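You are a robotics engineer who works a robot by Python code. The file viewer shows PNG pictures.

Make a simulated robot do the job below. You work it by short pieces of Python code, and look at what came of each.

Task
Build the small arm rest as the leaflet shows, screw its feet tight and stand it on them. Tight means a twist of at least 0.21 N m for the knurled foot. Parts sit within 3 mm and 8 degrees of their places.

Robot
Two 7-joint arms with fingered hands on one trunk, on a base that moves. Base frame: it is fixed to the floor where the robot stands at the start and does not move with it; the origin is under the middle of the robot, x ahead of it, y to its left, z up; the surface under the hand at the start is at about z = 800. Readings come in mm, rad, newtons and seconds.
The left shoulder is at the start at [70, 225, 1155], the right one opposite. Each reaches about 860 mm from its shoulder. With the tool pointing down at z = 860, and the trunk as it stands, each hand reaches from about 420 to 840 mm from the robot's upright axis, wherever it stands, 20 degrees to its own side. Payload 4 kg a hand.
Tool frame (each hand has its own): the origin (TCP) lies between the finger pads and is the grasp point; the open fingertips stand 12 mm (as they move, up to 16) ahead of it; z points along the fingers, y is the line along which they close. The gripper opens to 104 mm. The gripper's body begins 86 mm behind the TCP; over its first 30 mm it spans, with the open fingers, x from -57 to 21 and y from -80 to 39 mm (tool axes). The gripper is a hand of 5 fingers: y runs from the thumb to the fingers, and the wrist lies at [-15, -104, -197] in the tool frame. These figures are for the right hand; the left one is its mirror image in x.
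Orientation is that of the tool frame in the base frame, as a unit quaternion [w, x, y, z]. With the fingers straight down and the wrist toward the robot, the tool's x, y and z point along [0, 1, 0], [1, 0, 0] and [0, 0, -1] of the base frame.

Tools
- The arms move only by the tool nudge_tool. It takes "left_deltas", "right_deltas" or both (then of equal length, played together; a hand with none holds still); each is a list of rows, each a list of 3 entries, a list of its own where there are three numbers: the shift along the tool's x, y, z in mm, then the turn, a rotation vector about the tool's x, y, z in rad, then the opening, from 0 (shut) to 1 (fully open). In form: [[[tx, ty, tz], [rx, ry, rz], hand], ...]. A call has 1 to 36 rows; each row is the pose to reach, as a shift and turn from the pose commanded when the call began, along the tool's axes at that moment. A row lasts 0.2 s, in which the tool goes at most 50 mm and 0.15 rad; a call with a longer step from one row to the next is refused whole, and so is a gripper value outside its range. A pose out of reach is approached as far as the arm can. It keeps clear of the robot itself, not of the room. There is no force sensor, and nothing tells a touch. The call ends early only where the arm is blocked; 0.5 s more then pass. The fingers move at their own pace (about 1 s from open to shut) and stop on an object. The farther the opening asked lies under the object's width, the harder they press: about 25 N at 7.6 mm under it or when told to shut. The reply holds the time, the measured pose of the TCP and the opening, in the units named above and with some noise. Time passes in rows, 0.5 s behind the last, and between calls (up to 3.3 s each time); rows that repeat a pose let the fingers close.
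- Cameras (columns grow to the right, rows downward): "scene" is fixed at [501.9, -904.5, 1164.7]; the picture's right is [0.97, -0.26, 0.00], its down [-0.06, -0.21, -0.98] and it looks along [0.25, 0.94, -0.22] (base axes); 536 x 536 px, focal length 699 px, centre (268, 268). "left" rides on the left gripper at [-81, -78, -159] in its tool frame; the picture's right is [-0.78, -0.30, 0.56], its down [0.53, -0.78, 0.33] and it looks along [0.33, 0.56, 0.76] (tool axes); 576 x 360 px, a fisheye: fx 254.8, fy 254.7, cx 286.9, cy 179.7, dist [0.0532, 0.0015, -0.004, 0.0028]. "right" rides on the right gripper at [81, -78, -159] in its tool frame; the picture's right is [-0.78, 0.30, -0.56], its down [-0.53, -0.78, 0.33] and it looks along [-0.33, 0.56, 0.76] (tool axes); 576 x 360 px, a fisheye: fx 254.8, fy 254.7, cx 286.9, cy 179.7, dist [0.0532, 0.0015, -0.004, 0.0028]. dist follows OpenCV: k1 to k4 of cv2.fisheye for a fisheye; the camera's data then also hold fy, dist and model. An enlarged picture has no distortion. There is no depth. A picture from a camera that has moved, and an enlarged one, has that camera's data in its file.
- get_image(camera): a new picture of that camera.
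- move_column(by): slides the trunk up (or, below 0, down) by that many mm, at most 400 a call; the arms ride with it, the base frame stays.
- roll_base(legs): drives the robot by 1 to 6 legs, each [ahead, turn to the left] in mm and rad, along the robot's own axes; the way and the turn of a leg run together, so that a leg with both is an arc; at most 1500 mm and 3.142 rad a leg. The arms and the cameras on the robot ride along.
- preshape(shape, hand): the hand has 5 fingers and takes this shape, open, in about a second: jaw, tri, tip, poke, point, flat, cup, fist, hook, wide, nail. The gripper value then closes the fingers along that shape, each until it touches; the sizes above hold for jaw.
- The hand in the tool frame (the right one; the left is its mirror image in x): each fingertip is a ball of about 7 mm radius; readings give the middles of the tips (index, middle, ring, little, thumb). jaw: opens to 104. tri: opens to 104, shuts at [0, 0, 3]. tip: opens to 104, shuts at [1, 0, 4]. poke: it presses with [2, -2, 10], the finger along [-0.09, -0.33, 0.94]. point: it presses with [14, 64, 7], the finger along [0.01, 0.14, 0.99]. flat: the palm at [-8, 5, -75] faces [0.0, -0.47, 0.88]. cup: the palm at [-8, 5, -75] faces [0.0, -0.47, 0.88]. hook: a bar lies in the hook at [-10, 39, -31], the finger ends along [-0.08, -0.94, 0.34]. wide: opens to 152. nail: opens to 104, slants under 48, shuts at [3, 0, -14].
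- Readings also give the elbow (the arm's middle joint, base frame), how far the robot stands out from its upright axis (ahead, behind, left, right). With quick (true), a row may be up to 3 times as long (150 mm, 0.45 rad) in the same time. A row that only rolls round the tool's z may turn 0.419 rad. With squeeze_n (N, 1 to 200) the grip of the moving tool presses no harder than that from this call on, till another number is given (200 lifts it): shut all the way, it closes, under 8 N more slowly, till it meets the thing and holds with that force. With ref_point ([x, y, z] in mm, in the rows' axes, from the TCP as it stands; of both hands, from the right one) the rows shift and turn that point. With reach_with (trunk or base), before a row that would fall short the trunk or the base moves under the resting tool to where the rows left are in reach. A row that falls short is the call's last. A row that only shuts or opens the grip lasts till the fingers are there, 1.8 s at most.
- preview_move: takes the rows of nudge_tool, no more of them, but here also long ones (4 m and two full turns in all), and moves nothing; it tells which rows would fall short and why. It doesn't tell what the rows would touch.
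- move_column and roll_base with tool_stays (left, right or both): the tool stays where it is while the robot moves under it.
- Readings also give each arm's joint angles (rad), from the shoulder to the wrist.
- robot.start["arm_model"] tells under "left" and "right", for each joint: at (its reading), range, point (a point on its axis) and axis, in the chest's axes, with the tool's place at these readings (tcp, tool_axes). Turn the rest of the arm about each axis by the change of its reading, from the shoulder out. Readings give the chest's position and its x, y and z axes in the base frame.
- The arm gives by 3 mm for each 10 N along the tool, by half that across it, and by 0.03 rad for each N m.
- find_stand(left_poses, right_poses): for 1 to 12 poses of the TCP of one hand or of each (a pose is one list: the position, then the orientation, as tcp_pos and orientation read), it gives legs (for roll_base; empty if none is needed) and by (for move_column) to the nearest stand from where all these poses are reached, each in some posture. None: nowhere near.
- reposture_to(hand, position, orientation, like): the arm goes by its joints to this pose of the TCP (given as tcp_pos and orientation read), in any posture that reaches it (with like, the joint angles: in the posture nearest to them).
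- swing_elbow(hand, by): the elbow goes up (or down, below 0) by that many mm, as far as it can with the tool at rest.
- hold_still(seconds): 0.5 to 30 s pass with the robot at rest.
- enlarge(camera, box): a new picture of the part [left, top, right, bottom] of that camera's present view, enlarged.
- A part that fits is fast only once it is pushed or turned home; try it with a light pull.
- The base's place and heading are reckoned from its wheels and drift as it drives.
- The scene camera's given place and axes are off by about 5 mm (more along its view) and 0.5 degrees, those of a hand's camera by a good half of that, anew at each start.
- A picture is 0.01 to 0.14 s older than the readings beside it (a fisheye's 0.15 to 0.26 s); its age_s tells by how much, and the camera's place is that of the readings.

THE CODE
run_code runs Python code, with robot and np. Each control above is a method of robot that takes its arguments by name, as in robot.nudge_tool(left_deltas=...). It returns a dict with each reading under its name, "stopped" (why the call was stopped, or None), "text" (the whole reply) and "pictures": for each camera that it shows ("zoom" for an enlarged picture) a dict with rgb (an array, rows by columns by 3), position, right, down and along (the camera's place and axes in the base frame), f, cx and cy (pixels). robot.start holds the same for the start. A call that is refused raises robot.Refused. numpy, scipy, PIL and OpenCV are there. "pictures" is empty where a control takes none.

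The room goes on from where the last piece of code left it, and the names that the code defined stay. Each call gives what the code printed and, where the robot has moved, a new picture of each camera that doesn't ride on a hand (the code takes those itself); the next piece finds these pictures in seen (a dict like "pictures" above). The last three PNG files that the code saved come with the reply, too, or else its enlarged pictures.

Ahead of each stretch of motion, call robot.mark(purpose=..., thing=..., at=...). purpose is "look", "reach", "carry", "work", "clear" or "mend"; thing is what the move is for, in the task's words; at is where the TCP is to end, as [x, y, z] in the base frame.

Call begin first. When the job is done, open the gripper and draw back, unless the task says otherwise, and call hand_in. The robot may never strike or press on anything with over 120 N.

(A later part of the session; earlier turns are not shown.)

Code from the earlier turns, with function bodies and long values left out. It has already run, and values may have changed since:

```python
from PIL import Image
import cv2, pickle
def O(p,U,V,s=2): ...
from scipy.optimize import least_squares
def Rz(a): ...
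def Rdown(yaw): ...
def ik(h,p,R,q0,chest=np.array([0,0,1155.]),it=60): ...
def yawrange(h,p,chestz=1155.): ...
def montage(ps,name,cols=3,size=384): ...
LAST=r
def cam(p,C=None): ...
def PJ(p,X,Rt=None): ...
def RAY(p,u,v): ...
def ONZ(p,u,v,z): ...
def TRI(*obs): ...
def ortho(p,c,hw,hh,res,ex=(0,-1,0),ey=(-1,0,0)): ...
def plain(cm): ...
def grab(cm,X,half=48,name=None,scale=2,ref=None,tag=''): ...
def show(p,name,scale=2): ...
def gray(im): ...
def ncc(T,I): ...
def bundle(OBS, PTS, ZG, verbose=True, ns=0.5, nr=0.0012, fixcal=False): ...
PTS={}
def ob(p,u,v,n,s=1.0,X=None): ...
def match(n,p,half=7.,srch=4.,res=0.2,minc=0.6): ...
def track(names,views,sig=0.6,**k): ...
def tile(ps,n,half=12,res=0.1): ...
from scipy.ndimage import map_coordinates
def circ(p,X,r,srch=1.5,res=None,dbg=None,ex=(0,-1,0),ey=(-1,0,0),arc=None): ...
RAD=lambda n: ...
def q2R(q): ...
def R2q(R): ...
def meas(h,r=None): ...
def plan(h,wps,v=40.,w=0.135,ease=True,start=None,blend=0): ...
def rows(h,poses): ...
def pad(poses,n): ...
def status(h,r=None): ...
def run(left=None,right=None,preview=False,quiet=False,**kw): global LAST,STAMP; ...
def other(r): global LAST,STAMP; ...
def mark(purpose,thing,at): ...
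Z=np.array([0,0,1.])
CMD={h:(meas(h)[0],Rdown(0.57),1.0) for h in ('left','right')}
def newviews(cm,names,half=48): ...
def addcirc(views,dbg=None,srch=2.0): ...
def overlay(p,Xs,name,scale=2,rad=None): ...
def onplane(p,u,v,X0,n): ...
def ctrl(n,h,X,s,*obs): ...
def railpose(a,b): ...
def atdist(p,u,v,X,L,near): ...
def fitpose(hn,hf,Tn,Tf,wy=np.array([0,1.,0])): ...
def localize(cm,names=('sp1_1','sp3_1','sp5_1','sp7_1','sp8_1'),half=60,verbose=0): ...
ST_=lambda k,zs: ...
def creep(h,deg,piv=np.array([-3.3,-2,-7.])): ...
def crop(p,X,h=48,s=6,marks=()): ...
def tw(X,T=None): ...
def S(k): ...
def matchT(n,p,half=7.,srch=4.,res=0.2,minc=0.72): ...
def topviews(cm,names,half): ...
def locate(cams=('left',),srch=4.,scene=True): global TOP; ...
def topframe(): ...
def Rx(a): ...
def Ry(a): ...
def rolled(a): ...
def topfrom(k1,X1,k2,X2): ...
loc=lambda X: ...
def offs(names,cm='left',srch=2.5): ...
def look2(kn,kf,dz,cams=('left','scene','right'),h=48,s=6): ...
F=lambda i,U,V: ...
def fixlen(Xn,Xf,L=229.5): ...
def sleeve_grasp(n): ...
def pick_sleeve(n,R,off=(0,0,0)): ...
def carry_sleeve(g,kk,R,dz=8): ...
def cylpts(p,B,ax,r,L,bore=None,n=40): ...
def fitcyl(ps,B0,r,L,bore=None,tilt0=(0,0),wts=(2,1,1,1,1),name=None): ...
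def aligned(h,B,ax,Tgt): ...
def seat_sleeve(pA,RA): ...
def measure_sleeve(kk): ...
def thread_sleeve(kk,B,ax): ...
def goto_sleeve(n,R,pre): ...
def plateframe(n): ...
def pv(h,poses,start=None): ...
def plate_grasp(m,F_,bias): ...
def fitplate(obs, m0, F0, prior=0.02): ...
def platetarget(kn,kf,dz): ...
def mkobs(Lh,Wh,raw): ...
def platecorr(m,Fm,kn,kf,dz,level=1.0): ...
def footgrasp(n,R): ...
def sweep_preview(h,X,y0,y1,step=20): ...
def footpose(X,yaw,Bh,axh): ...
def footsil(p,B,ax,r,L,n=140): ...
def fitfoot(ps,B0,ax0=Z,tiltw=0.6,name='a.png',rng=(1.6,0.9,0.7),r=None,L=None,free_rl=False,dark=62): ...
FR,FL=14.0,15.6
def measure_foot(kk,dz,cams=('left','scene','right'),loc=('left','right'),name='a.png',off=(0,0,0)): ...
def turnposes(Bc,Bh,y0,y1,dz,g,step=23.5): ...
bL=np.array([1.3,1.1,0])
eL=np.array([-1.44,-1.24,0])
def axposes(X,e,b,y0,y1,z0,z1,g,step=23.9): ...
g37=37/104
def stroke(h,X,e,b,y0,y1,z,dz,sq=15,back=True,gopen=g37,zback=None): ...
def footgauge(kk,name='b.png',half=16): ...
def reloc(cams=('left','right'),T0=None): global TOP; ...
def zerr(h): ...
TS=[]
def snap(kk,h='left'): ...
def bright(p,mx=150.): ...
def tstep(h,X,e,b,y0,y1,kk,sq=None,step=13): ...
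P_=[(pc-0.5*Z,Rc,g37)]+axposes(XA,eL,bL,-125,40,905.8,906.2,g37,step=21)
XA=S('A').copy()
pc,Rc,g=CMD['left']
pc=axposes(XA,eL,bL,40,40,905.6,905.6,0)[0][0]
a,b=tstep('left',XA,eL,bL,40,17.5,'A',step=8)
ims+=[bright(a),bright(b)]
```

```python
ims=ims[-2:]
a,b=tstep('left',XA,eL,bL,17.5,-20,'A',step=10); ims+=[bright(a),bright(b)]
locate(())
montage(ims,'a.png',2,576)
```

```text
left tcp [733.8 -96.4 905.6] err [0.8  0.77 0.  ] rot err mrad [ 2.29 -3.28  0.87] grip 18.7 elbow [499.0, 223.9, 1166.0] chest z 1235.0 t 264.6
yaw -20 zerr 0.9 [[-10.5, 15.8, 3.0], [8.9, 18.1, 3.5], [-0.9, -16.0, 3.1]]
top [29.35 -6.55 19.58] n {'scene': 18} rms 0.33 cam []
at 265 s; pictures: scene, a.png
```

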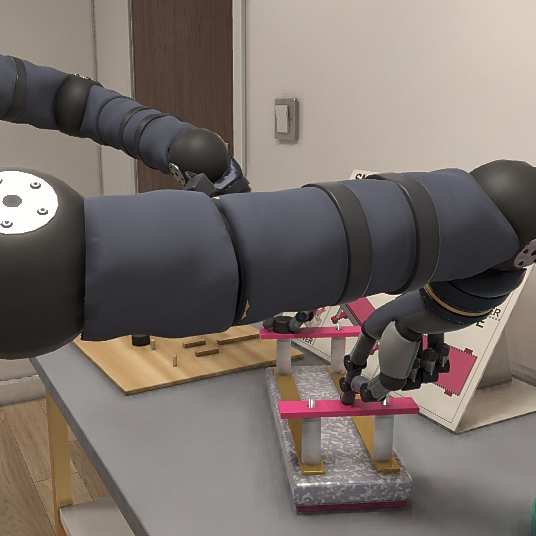

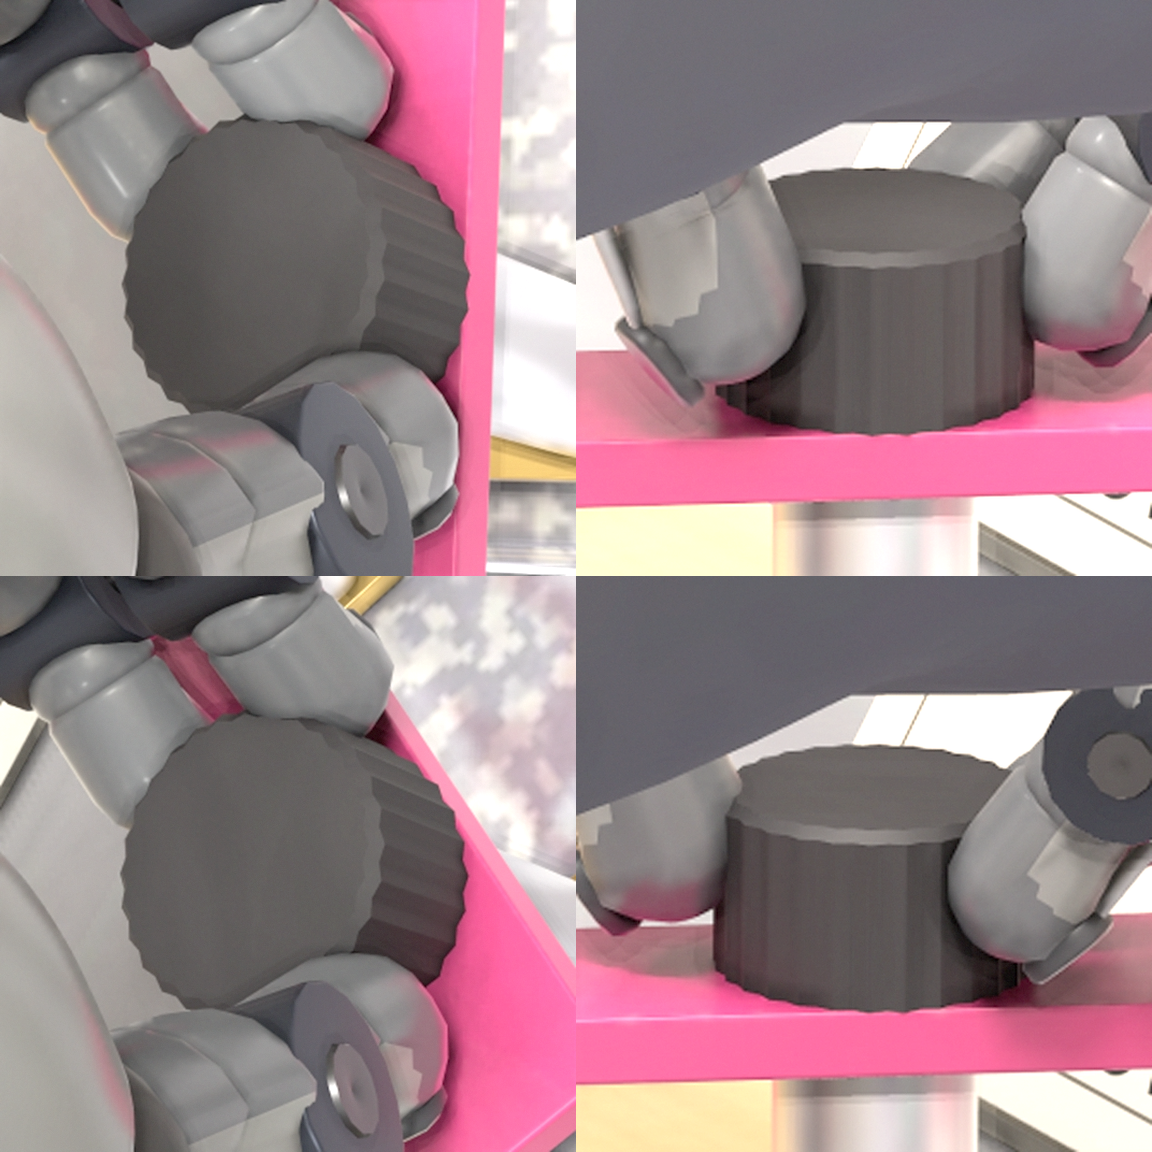

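```python
ims=ims[-2:]
a,b=tstep('left',XA,eL,bL,-20,-57.5,'A',step=10); ims+=[bright(a),bright(b)]
locate(())
montage(ims,'a.png',2,576)
```

```text
left tcp [733.7 -96.  905.9] err [0.91 0.09 0.3 ] rot err mrad [-7.44  4.08  4.76] grip 18.4 elbow [497.7, 233.0, 1181.2] chest z 1235.5 t 266.3
yaw -57.5 zerr 4.8 [[-10.5, 15.8, 3.0], [10.9, 17.3, 4.4], [-2.4, -16.7, 2.5]]
top [29.11 -7.06 20.24] n {'scene': 17} rms 0.28 cam []
at 266 s; pictures: scene, a.png
```

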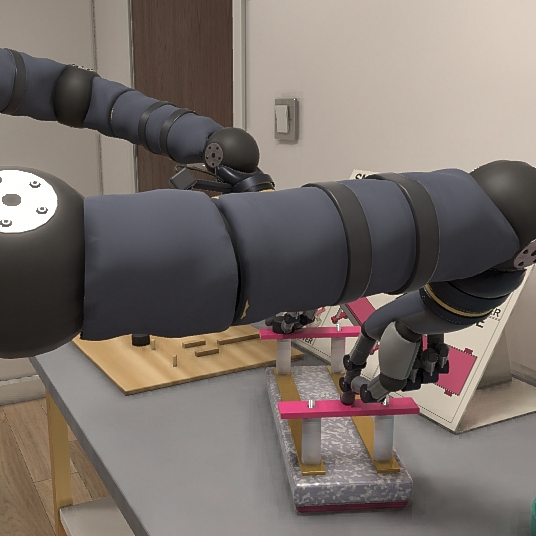

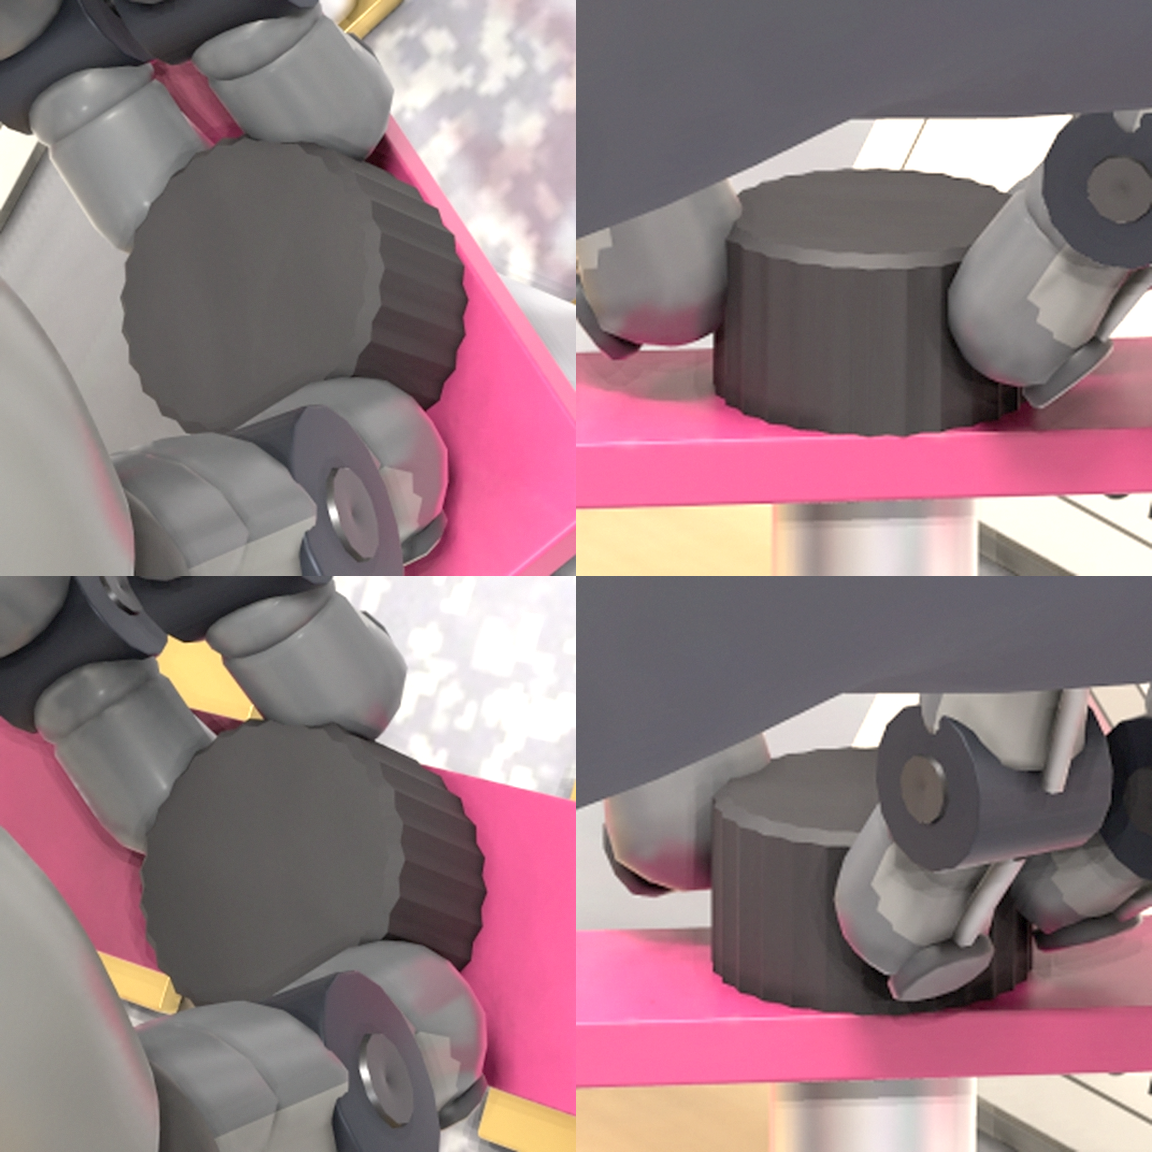

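```python
ims=ims[-2:]
a,b=tstep('left',XA,eL,bL,-57.5,-64,'A',step=7); ims+=[bright(a),bright(b)]
locate(())
montage(ims,'a.png',2,576)
```

```text
left tcp [734.7 -95.3 906.6] err [1.87 0.6  1.  ] rot err mrad [-0.9   3.9   8.51] grip 18.4 elbow [497.5, 228.9, 1180.3] chest z 1235.5 t 267.1
yaw -64 zerr 8.5 [[-10.5, 15.8, 3.0], [10.1, 17.4, 3.4], [-2.4, -16.7, 2.5]]
top [28.86 -7.17 21.34] n {'scene': 16} rms 0.17 cam []
at 267 s; pictures: scene, a.png
```

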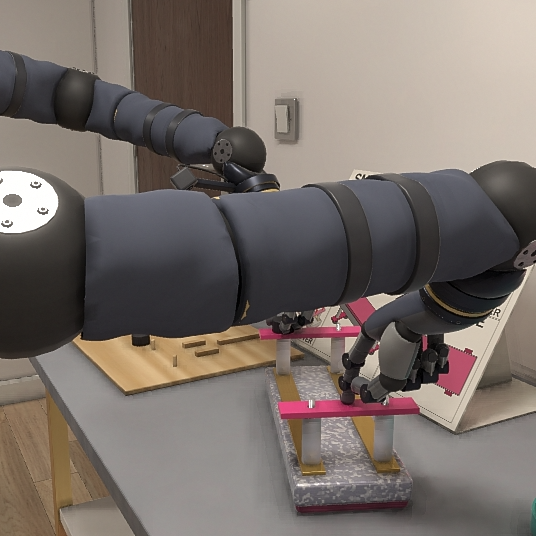

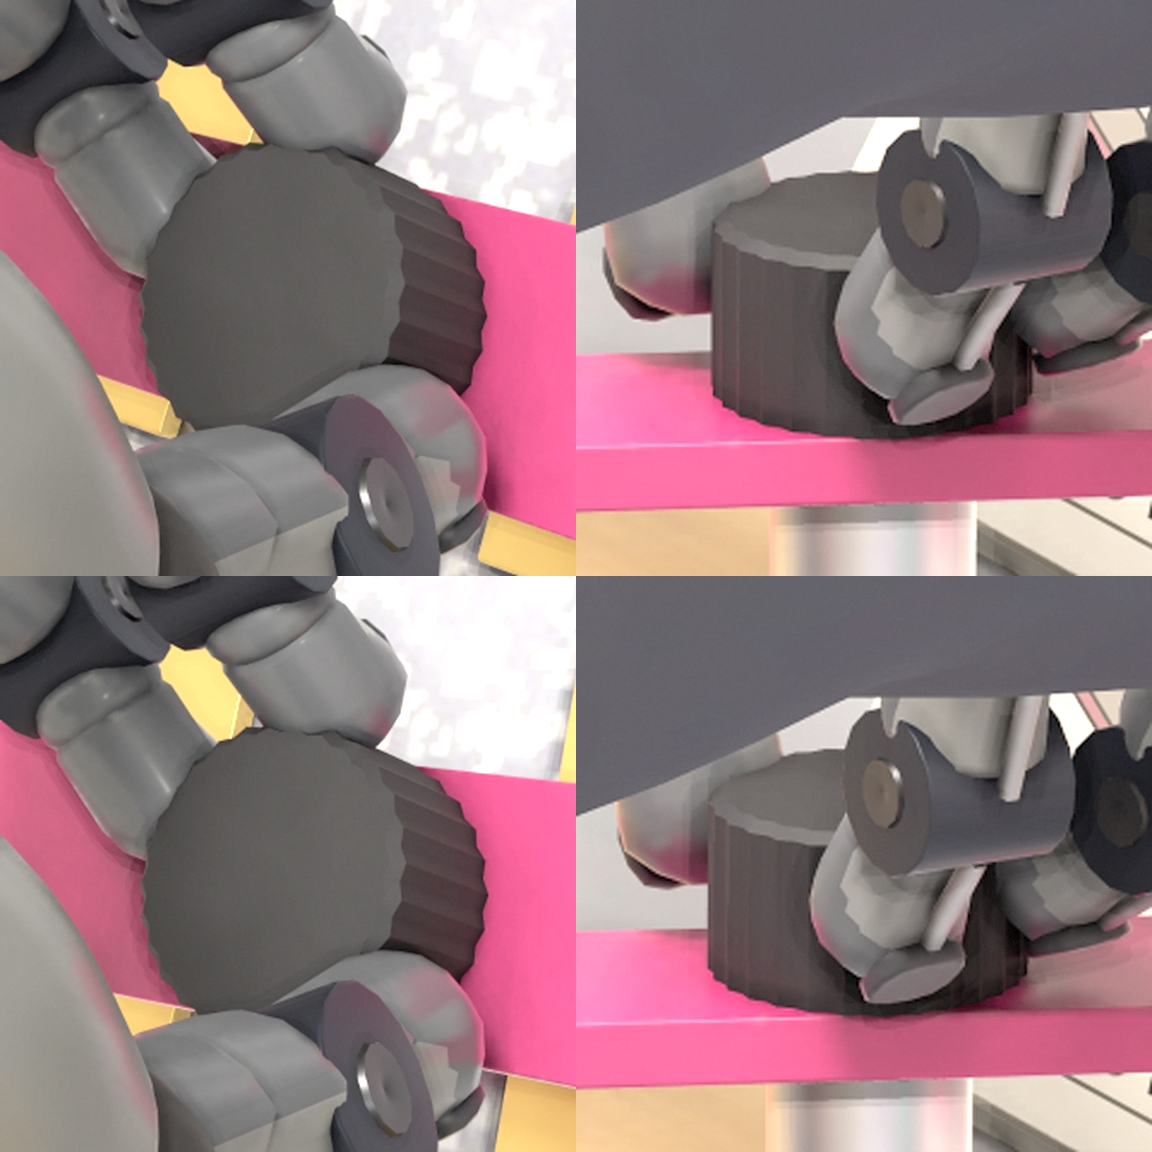

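```python
def ribphase(p,X,N=24,zb=-8.17,span=42,dbg=False):
    R_,t_=cam(p); v=t_-X; az0=np.arctan2(v[1],v[0])
    img=p['rgb'].astype(np.float32); g=cv2.GaussianBlur(img[...,0],(0,0),1.0)
    c=np.array([X[0],X[1],X[2]+zb])
    th=az0+np.radians(np.arange(-span,span,0.5)); 
    for it in range(2):
        rr=np.arange(11.0,17.5,0.05)
        P=c+np.stack([np.cos(th)[:,None]*rr,np.sin(th)[:,None]*rr,np.zeros((len(th),len(rr)))],-1)
        uv=PJ(p,P.reshape(-1,3)).reshape(len(th),len(rr),2); I=map_coordinates(g,[uv[...,1]-.5,uv[...,0]-.5],order=1)
        D=I[:,4:]-I[:,:-4]; j=D.argmax(1); r=rr[2:-2][j]; ins=I[np.arange(len(th)),np.maximum(j-6,0)]; ok=(D.max(1)>8)&(ins<75)
        w=ok.astype(float)
        for k in range(6):
            A_=np.c_[np.cos(th),np.sin(th),np.cos(N*th),np.sin(N*th)]
            co=np.linalg.lstsq(A_*w[:,None],(r-13.75)*w,rcond=None)[0]; e=r-13.75-A_@co; w=ok/np.sqrt(1+(e/0.15)**2)
        c[:2]+=co[:2]
    ph=np.degrees(np.arctan2(co[3],co[2]))/N; 
    return ph%(360/N),np.hypot(co[2],co[3]),ok.mean(),np.degrees(az0),c-X
XAs=[]
for i,(a,b) in enumerate(TS):
    ph,am,ok,az,c=ribphase(a,S('A')); print(i,'cam az %.1f'%az,'world phase %.1f'%ph,'hand phase %.1f'%((ph-az)%15),'amp %.2f ok %.2f'%(am,ok),np.round(c,1))
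```

```text
0 cam az -154.6 world phase 11.7 hand phase 1.3 amp 0.04 ok 0.81 [-3.2  1.1 -8.2]
1 cam az 168.5 world phase 14.3 hand phase 10.7 amp 0.06 ok 0.84 [ 0.2  2.6 -8.2]
2 cam az 144.8 world phase 7.0 hand phase 12.2 amp 0.07 ok 0.79 [-0.4  4.4 -8.2]
3 cam az 123.9 world phase 2.0 hand phase 13.1 amp 0.06 ok 0.81 [-0.7  3.1 -8.2]
4 cam az 101.5 world phase 8.5 hand phase 12.0 amp 0.05 ok 0.80 [ 0.7  1.7 -8.2]
5 cam az -93.7 world phase 11.3 hand phase 0.0 amp 0.08 ok 0.86 [-0.1 -0.8 -8.2]
6 cam az -116.6 world phase 13.3 hand phase 9.9 amp 0.09 ok 0.82 [-0.1  0.7 -8.2]
7 cam az -154.6 world phase 2.9 hand phase 7.5 amp 0.07 ok 0.81 [-0.1  1.4 -8.2]
8 cam az 167.3 world phase 8.7 hand phase 6.3 amp 0.12 ok 0.73 [-1.2  2.8 -8.2]
9 cam az 161.6 world phase 3.7 hand phase 7.0 amp 0.15 ok 0.76 [-1.2  2.8 -8.2]
at 267 s; pictures: none, as the robot has not moved
```

```python
def unwrap(p,c,r0=11,r1=17,a0=-180,a1=180,da=0.33,dr=0.04):
    R_,t_=cam(p); v=t_-c; az0=np.arctan2(v[1],v[0])
    th=az0+np.radians(np.arange(a0,a1,da)); rr=np.arange(r0,r1,dr)
    P=c+np.stack([np.cos(th)[None]*rr[:,None],np.sin(th)[None]*rr[:,None],np.zeros((len(rr),len(th)))],-1)
    uv=PJ(p,P.reshape(-1,3)).reshape(len(rr),len(th),2).astype(np.float32)
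    return cv2.remap(bright(p),uv[...,0]-.5,uv[...,1]-.5,cv2.INTER_CUBIC),th,rr
rows_=[]
for i in (7,8,9):
    rows_.append(unwrap(TS[i][0],S('A')+Z*(-8.17+FL-0.9),r0=9,r1=19)[0])
    rows_.append(unwrap(TS[i][0],S('A')+Z*(-8.17),r0=9,r1=19)[0][:,364:728].repeat(3,1)[:,:rows_[0].shape[1]])
Image.fromarray(np.vstack(rows_)).save('a.png')
```

```text
at 267 s; pictures: a.png
```

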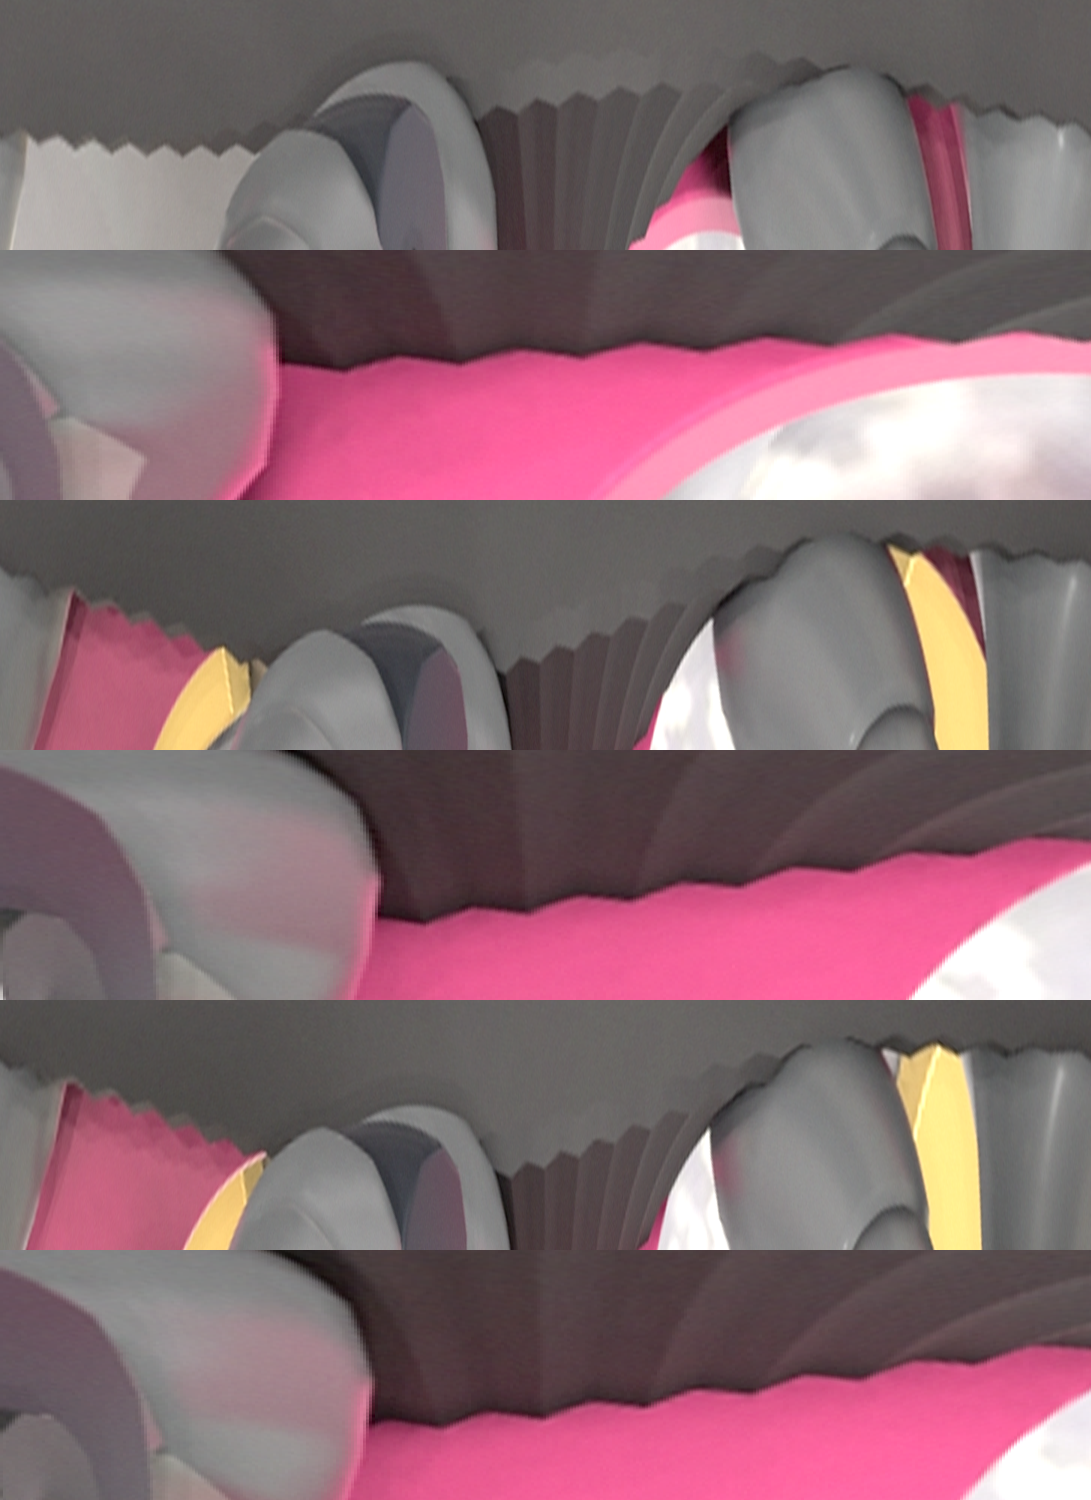

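```python
def ribphase(p,X,N=28,zb=-8.17,a0=-17,a1=48):
    c=np.array([X[0],X[1],X[2]+zb]); R_,t_=cam(p); v=t_-c; az0=np.arctan2(v[1],v[0])
    g=cv2.GaussianBlur(p['rgb'][...,0].astype(np.float32),(0,0),1.0)
    for it in range(3):
        v=t_-c; az0=np.arctan2(v[1],v[0]); th=az0+np.radians(np.arange(a0,a1,0.4))
        rr=np.arange(10.0,18.5,0.04) if it==0 else np.arange(12.6,15,0.04)
        P=c+np.stack([np.cos(th)[:,None]*rr,np.sin(th)[:,None]*rr,np.zeros((len(th),len(rr)))],-1)
        uv=PJ(p,P.reshape(-1,3)).reshape(len(th),len(rr),2); I=map_coordinates(g,[uv[...,1]-.5,uv[...,0]-.5],order=1)
        D=I[:,4:]-I[:,:-4]; D[I[:,:-4]>95]=0; j=D.argmax(1); r=rr[2:-2][j]; ok=(D.max(1)>6)
        w=ok.astype(float)
        for k in range(8):
            A_=np.c_[np.cos(th),np.sin(th),np.cos(N*th),np.sin(N*th)]
            co=np.linalg.lstsq(A_*w[:,None],(r-13.75)*w,rcond=None)[0]; e=r-13.75-A_@co; w=ok/np.sqrt(1+(e/0.1)**2)
        c[:2]+=co[:2]
    ph=np.degrees(np.arctan2(co[3],co[2]))/N; per=360/N
    return ph%per,np.hypot(co[2],co[3]),np.median(np.abs(e)),np.degrees(az0),c-X
for N in (26,27,28,29,30): print(N,np.round(np.mean([ribphase(a,S('A'),N)[1] for a,b in TS]),3),np.round(np.mean([ribphase(a,S('A'),N)[2] for a,b in TS]),3))
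for i,(a,b) in enumerate(TS):
    ph,am,ok,az,c=ribphase(a,S('A')); print(i,'cam az %.1f'%az,'world phase %.1f'%ph,'hand phase %.1f'%((ph-az%360)%(360/28)),'amp %.2f res %.2f'%(am,ok),np.round(c,1))
```

```text
26 0.158 0.063
27 0.18 0.037
28 0.188 0.019
29 0.18 0.036
30 0.157 0.062
0 cam az -153.4 world phase 1.3 hand phase 0.4 amp 0.18 res 0.03 [-3.2  1.1 -8.2]
1 cam az 169.8 world phase 12.3 hand phase 9.6 amp 0.20 res 0.02 [ 0.2  2.6 -8.2]
2 cam az 146.5 world phase 2.4 hand phase 10.2 amp 0.19 res 0.02 [-0.4  4.3 -8.2]
3 cam az 124.6 world phase 7.2 hand phase 11.2 amp 0.19 res 0.02 [-0.7  3.2 -8.2]
4 cam az 102.1 world phase 11.1 hand phase 11.9 amp 0.18 res 0.02 [ 0.7  1.7 -8.2]
5 cam az -93.7 world phase 10.8 hand phase 1.6 amp 0.19 res 0.02 [ 0.  -0.8 -8.2]
6 cam az -116.5 world phase 9.6 hand phase 10.3 amp 0.19 res 0.02 [ 0.1  0.7 -8.2]
7 cam az -154.0 world phase 8.2 hand phase 7.9 amp 0.19 res 0.01 [-0.   1.3 -8.2]
8 cam az 168.5 world phase 6.7 hand phase 5.4 amp 0.19 res 0.02 [-1.1  2.5 -8.2]
9 cam az 162.6 world phase 1.8 hand phase 6.3 amp 0.19 res 0.01 [-1.2  2.4 -8.2]
at 267 s; pictures: none, as the robot has not moved
```

```python
PER=360/28
def tighten(h,kk,X,e,b,y0,ymin,dy=9.0,sq=None,stop=2,verbose=True):
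    a=grab(h,S(kk),32); ph0,_,_,az0,_=ribphase2(a,S(kk),h); y=y0; n=0; log=[]
    while y-dy>=ymin-0.01:
        z=CMD[h][0][2]; P_=axposes(X,e,b,y,y-dy,z,z,0.0,step=10); y-=dy
        run(**{h:P_*3},quiet=True,**({} if sq is None else dict(squeeze_n=sq)))
        a,b_=snap(kk,h); ph,am,rs,az,c=ribphase2(a,S(kk),h)
        turned=((ph0-ph)+1.9)%PER-1.9; ph0=ph
        log.append((y,turned,zerr(h)))
        print('yaw %.0f foot turned %.1f of %.0f  zerr %.1f amp %.2f res %.2f'%(y,turned,dy,zerr(h),am,rs),[LAST[h+'_fingertips'][i] for i in (0,1,4)],np.round(meas(h)[0]-CMD[h][0],1))
        n=n+1 if turned<0.3*dy else 0
        if n>=stop: break
    return y,log
def ribphase2(p,X,h): return ribphase(p,X) if h=='left' else ribphase(p,X,a0=-48,a1=17)
y,log=tighten('left','A',XA,eL,bL,-64,-100)
locate(())
montage([bright(x) for t in TS[-2:] for x in t],'a.png',2,576)
```

```text
yaw -73 foot turned 7.5 of 9  zerr 8.6 amp 0.19 res 0.02 [[-10.5, 15.8, 3.0], [10.1, 17.4, 3.4], [-2.4, -16.7, 2.5]] [2.  0.7 1. ]
yaw -82 foot turned 9.6 of 9  zerr 12.5 amp 0.18 res 0.02 [[-10.5, 15.8, 3.0], [10.0, 18.1, 2.3], [-1.6, -15.7, 2.9]] [2.  0.5 1. ]
yaw -91 foot turned 10.4 of 9  zerr 5.5 amp 0.00 res 1.07 [[-7.9, 10.3, 1.2], [9.7, 20.4, 3.9], [2.2, -15.6, 2.2]] [-0.5 -0.6  0.3]
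yaw -100 foot turned 9.6 of 9  zerr -1.7 amp 0.14 res 0.43 [[-9.1, 3.2, 3.1], [8.8, 5.1, 3.3], [-0.3, -2.8, 2.2]] [0.5 0.6 1.5]
top [ 43.19 -10.56 -88.67] n {'scene': 3} rms 1.72 cam []
at 271 s; pictures: scene, a.png
```

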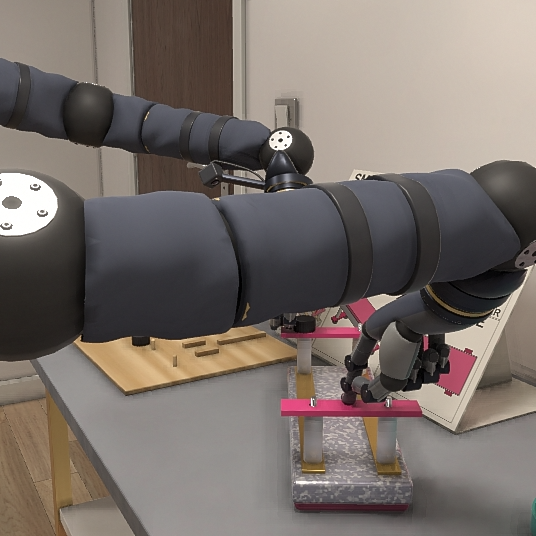

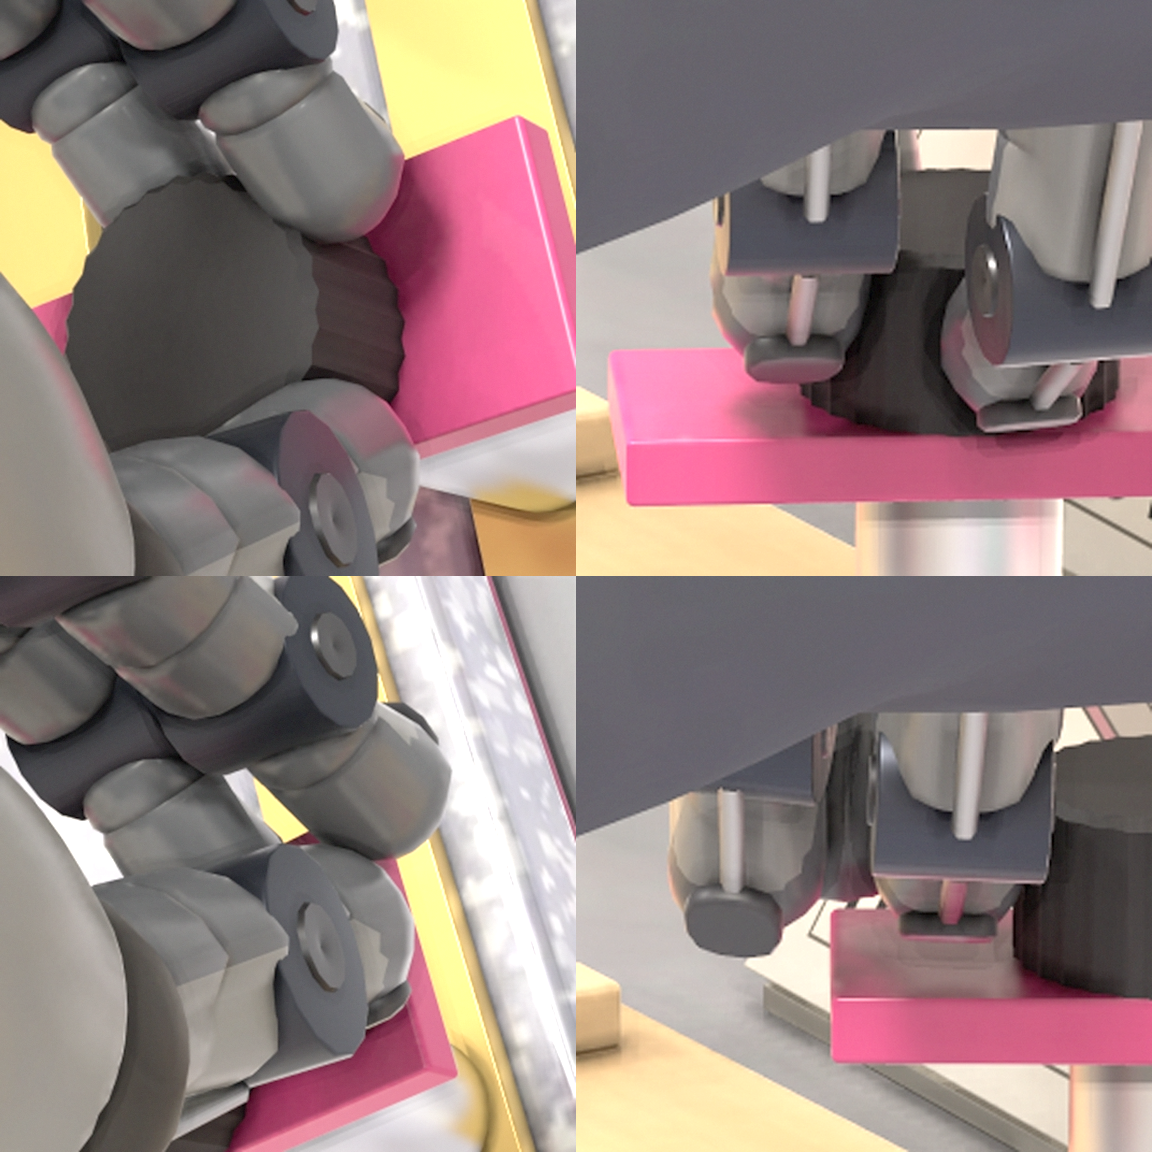

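```python
pl=plain('left'); Image.fromarray(pl['rgb']).resize((1152,720),Image.LANCZOS).save('l.png')
pr=plain('right'); Image.fromarray(pr['rgb']).resize((1152,720),Image.LANCZOS).save('r.png')
pS=grab('scene',np.array([790,-160,850.]),110,name='a.png',scale=2)
status('right')
```

```text
right tcp [ 753.8 -387.6  896.3] err [1.22 0.51 2.4 ] rot err mrad [ 8.08 -1.65 -5.23] grip 96.2 elbow [468.7, -537.4, 1085.8] chest z 1234.7 t 271.4
at 271 s; pictures: l.png, r.png, a.png
```

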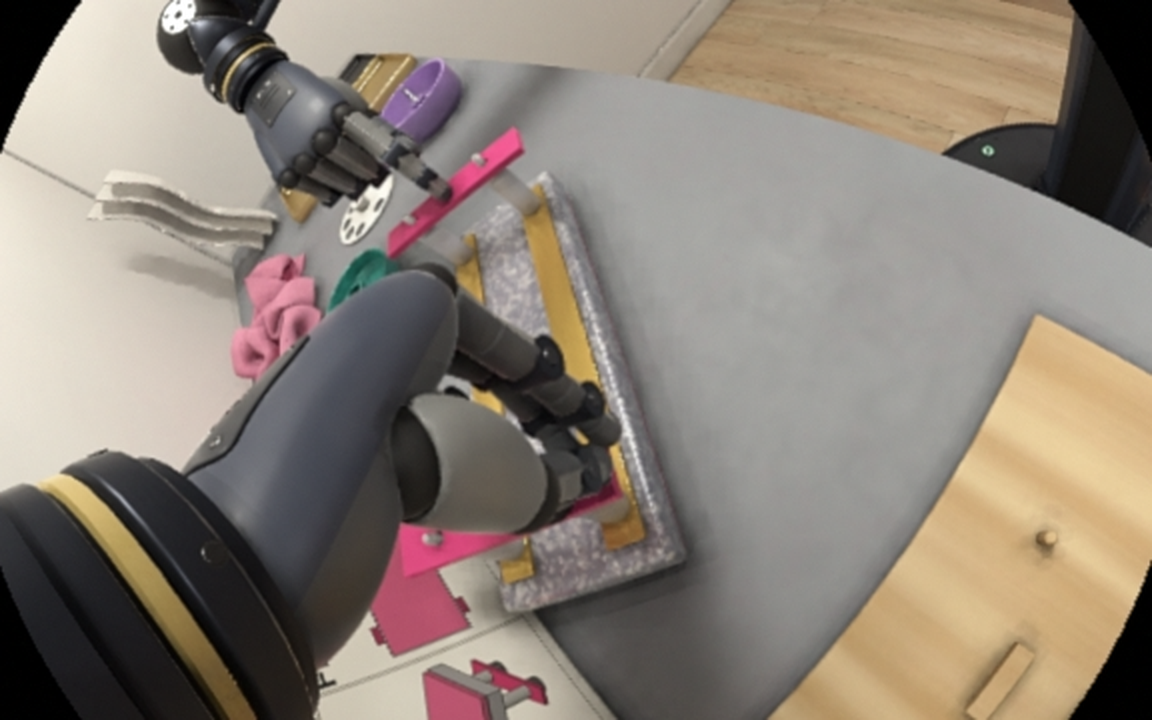

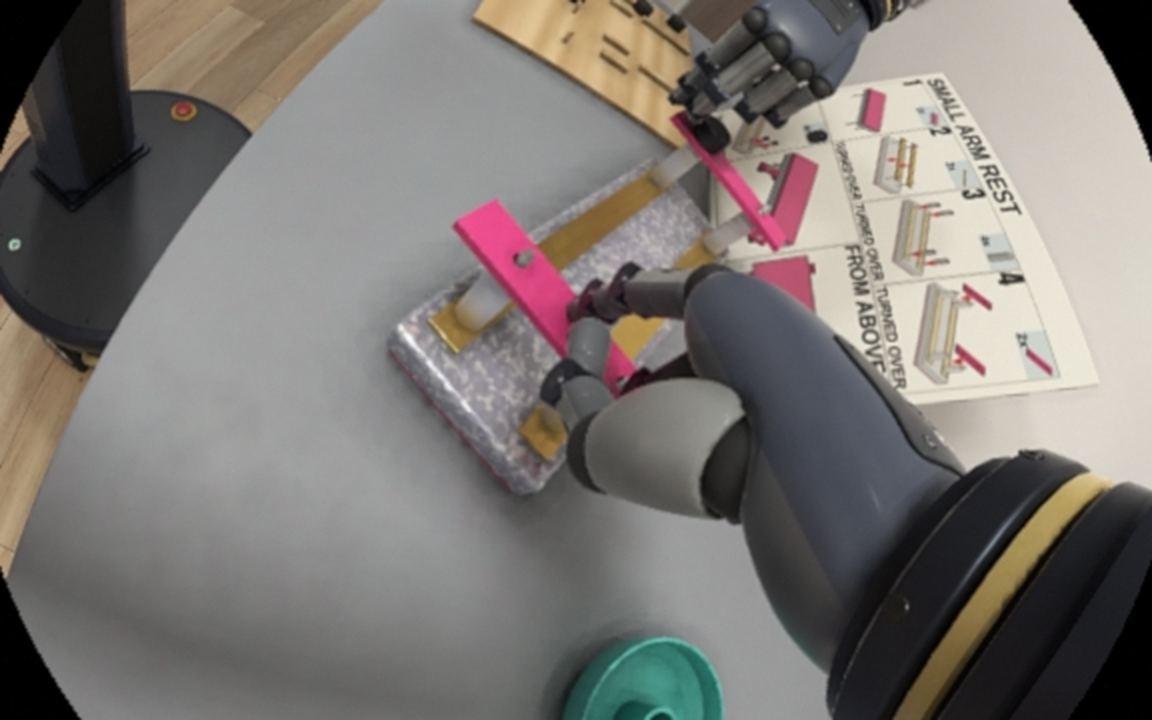

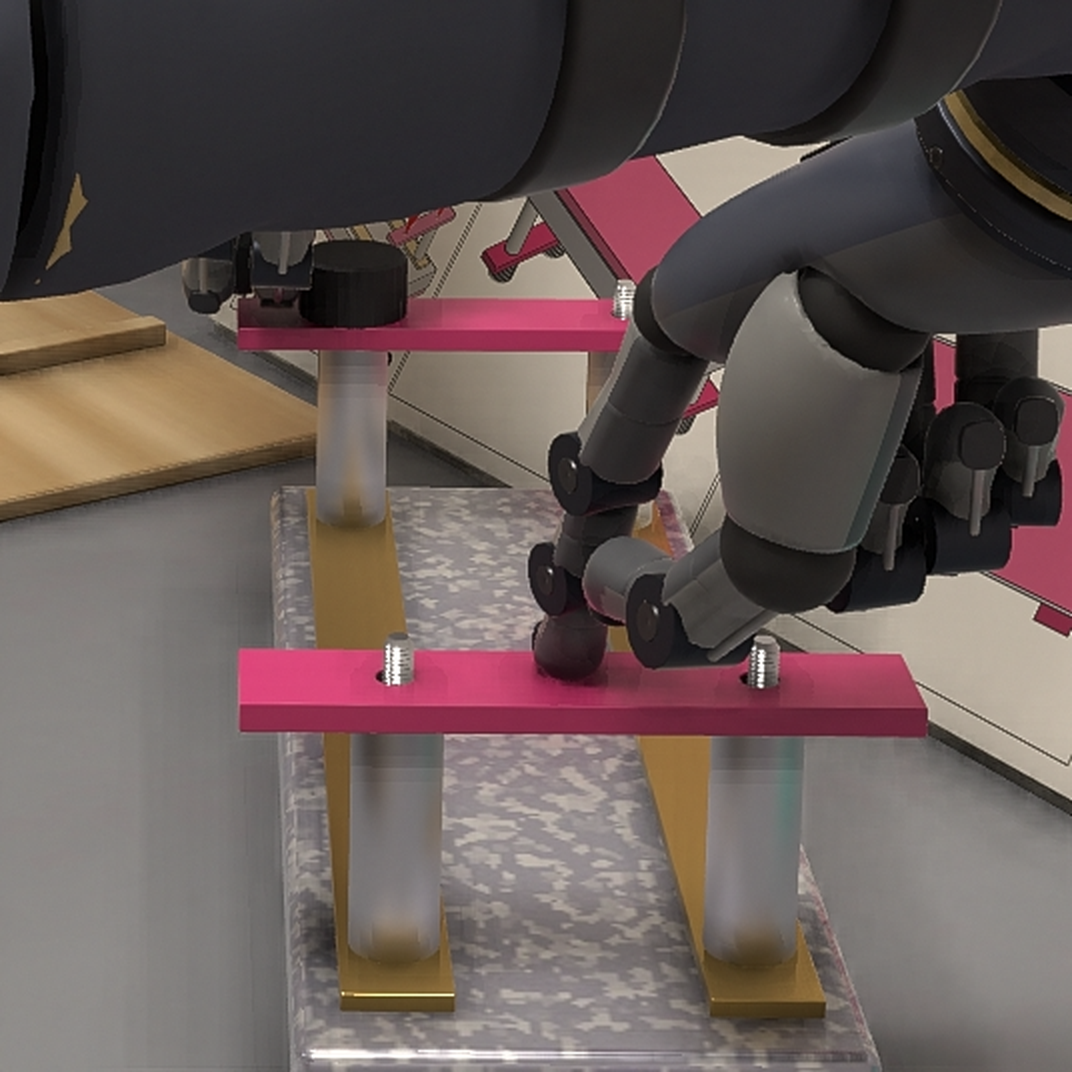

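```python
zt=900.47
Cc,Dd,Bb=ONZ(pS,397/2,637/2,zt),ONZ(pS,764/2,640/2,zt),ONZ(pS,624/2,283/2,zt); print(Cc,Dd,Bb)
def fitTOP(d):
    f=lambda T:np.concatenate([(tw(PTS[k+'@top'],T*[1,1,1e-3])-X)[:2] for k,X in d.items()])
    s=least_squares(f,np.array([30,0,0.])); return s.x*[1,1,1e-3]
def fitTOPpix(p,d):
    f=lambda T:np.concatenate([PJ(p,tw(PTS[k+'@top'],T*[1,1,1e-3]))-np.array(uv)/2 for k,uv in d.items()])
    s=least_squares(f,np.array([30,0,0.])); print(s.fun); return s.x*[1,1,1e-3]
TOP=fitTOPpix(pS,{'C':(397,637),'D':(764,640),'B':(624,283)}); print(TOP)
reloc()
print({k:np.round(S(k),1) for k in 'ABCD'},topframe()[2])
# leaflet: compare with the first scene picture
p_now=plain('scene'); p_old=robot.start['pictures']['scene']
a=p_old['rgb'][330:440,400:536]; b=p_now['rgb'][330:440,400:536]
print(cv2.phaseCorrelate(np.float32(a[40:,22:].mean(2)),np.float32(b[40:,22:].mean(2))))
montage([cv2.resize(a,(680,550),interpolation=cv2.INTER_CUBIC),cv2.resize(b,(680,550),interpolation=cv2.INTER_CUBIC)],'b.png',2,576)
ax_,acr,yT=topframe(); cen=np.mean([S(k) for k in 'ABCD'],0); corner=cen+ax_*150+acr*54; corner[2]=815; print('corner',corner)
pL=grab('left',corner,45,name='a.png',scale=2)
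```

```text
[ 700.02 -321.88  900.47] [ 767.73 -340.23  900.47] [ 826.94 -119.18  900.47]
[ 0.48  0.32 -0.53 -0.07  0.06 -0.21]
[ 42.62 -10.64  -0.09]
top [ 42.89 -10.6  -86.06] n {'scene': 15} rms 0.14 cam []
top [ 42.91 -10.56 -85.96] n {'scene': 15, 'left': 21, 'right': 37} rms 0.58 cam [-0.06 -3.21 -0.44  0.62 -0.02 -0.5  -0.78 -0.47 -0.01  0.69  0.66 -0.37]
{'A': array([ 760. , -100.6,  900.5]), 'B': array([ 827.4, -118.7,  900.5]), 'C': array([ 700.4, -322.2,  900.5]), 'D': array([ 767.9, -340. ,  900.5])} -15.04880888344644
((0.012879911385503817, 0.14703956378406247), 0.8569778636649803)
corner [855.02 -89.53 815.  ]
at 271 s; pictures: b.png, a.png
```

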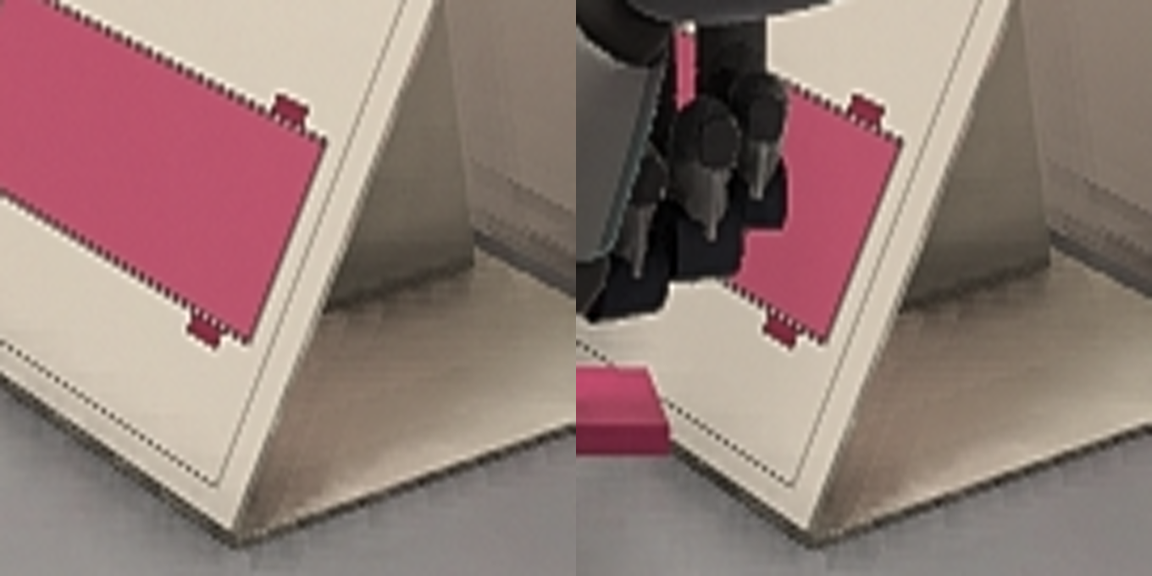

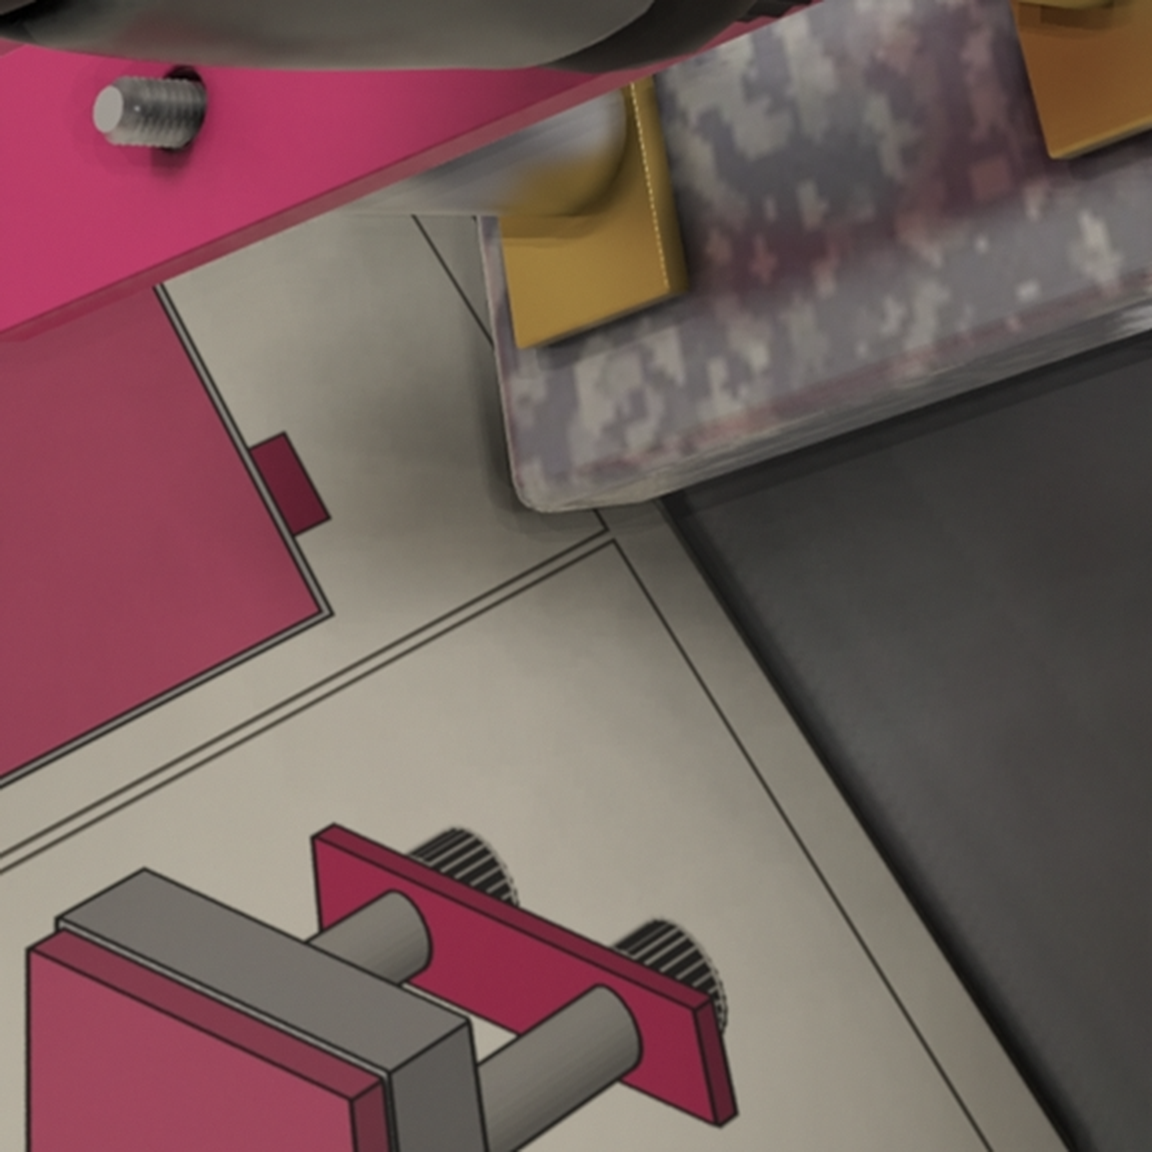

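```python
print(LAST['right_fingertips'][0])
pc,Rc,g=CMD['left']
XA=S('A').copy()
pg=axposes(XA,eL,bL,18,18,905.8,905.8,g37)[0]
mark('mend','knurled foot',pg[0])
P_=[(pc+np.array([-4,0,5.]),Rc,0.0)]+plan('left',[(pc+np.array([-3,0,22.]),Rdown(-88),g37),(pg[0]+Z*20,Rdown(10),g37),(pg[0]+Z*10,pg[1],g37,10)],v=30,w=0.148,start=(pc+np.array([-4,0,5.]),Rc,0.0),ease=False)
P_+=[(pg[0]+Z*4,pg[1],g37),pg,pg]
print(len(P_))
run(left=P_,squeeze_n=14)
a,b=snap('A'); montage([bright(a),bright(b)],'a.png',2,576)
print(ribphase(a,S('A')))
```

```text
[13.7, 62.5, 0.2]
18
left tcp [ 762.  -100.8  911.6] err [1.17 0.09 5.8 ] rot err mrad [ 0.89 -5.59  4.05] grip 15.0 elbow [526.4, 153.9, 1171.0] chest z 1235.7 t 275.4
(np.float64(4.791748920675721), np.float64(0.18993220300219052), np.float64(0.02011569322320808), np.float64(-115.84524124314385), array([ 0.47, -0.57, -8.17]))
at 278 s; pictures: scene, a.png
```

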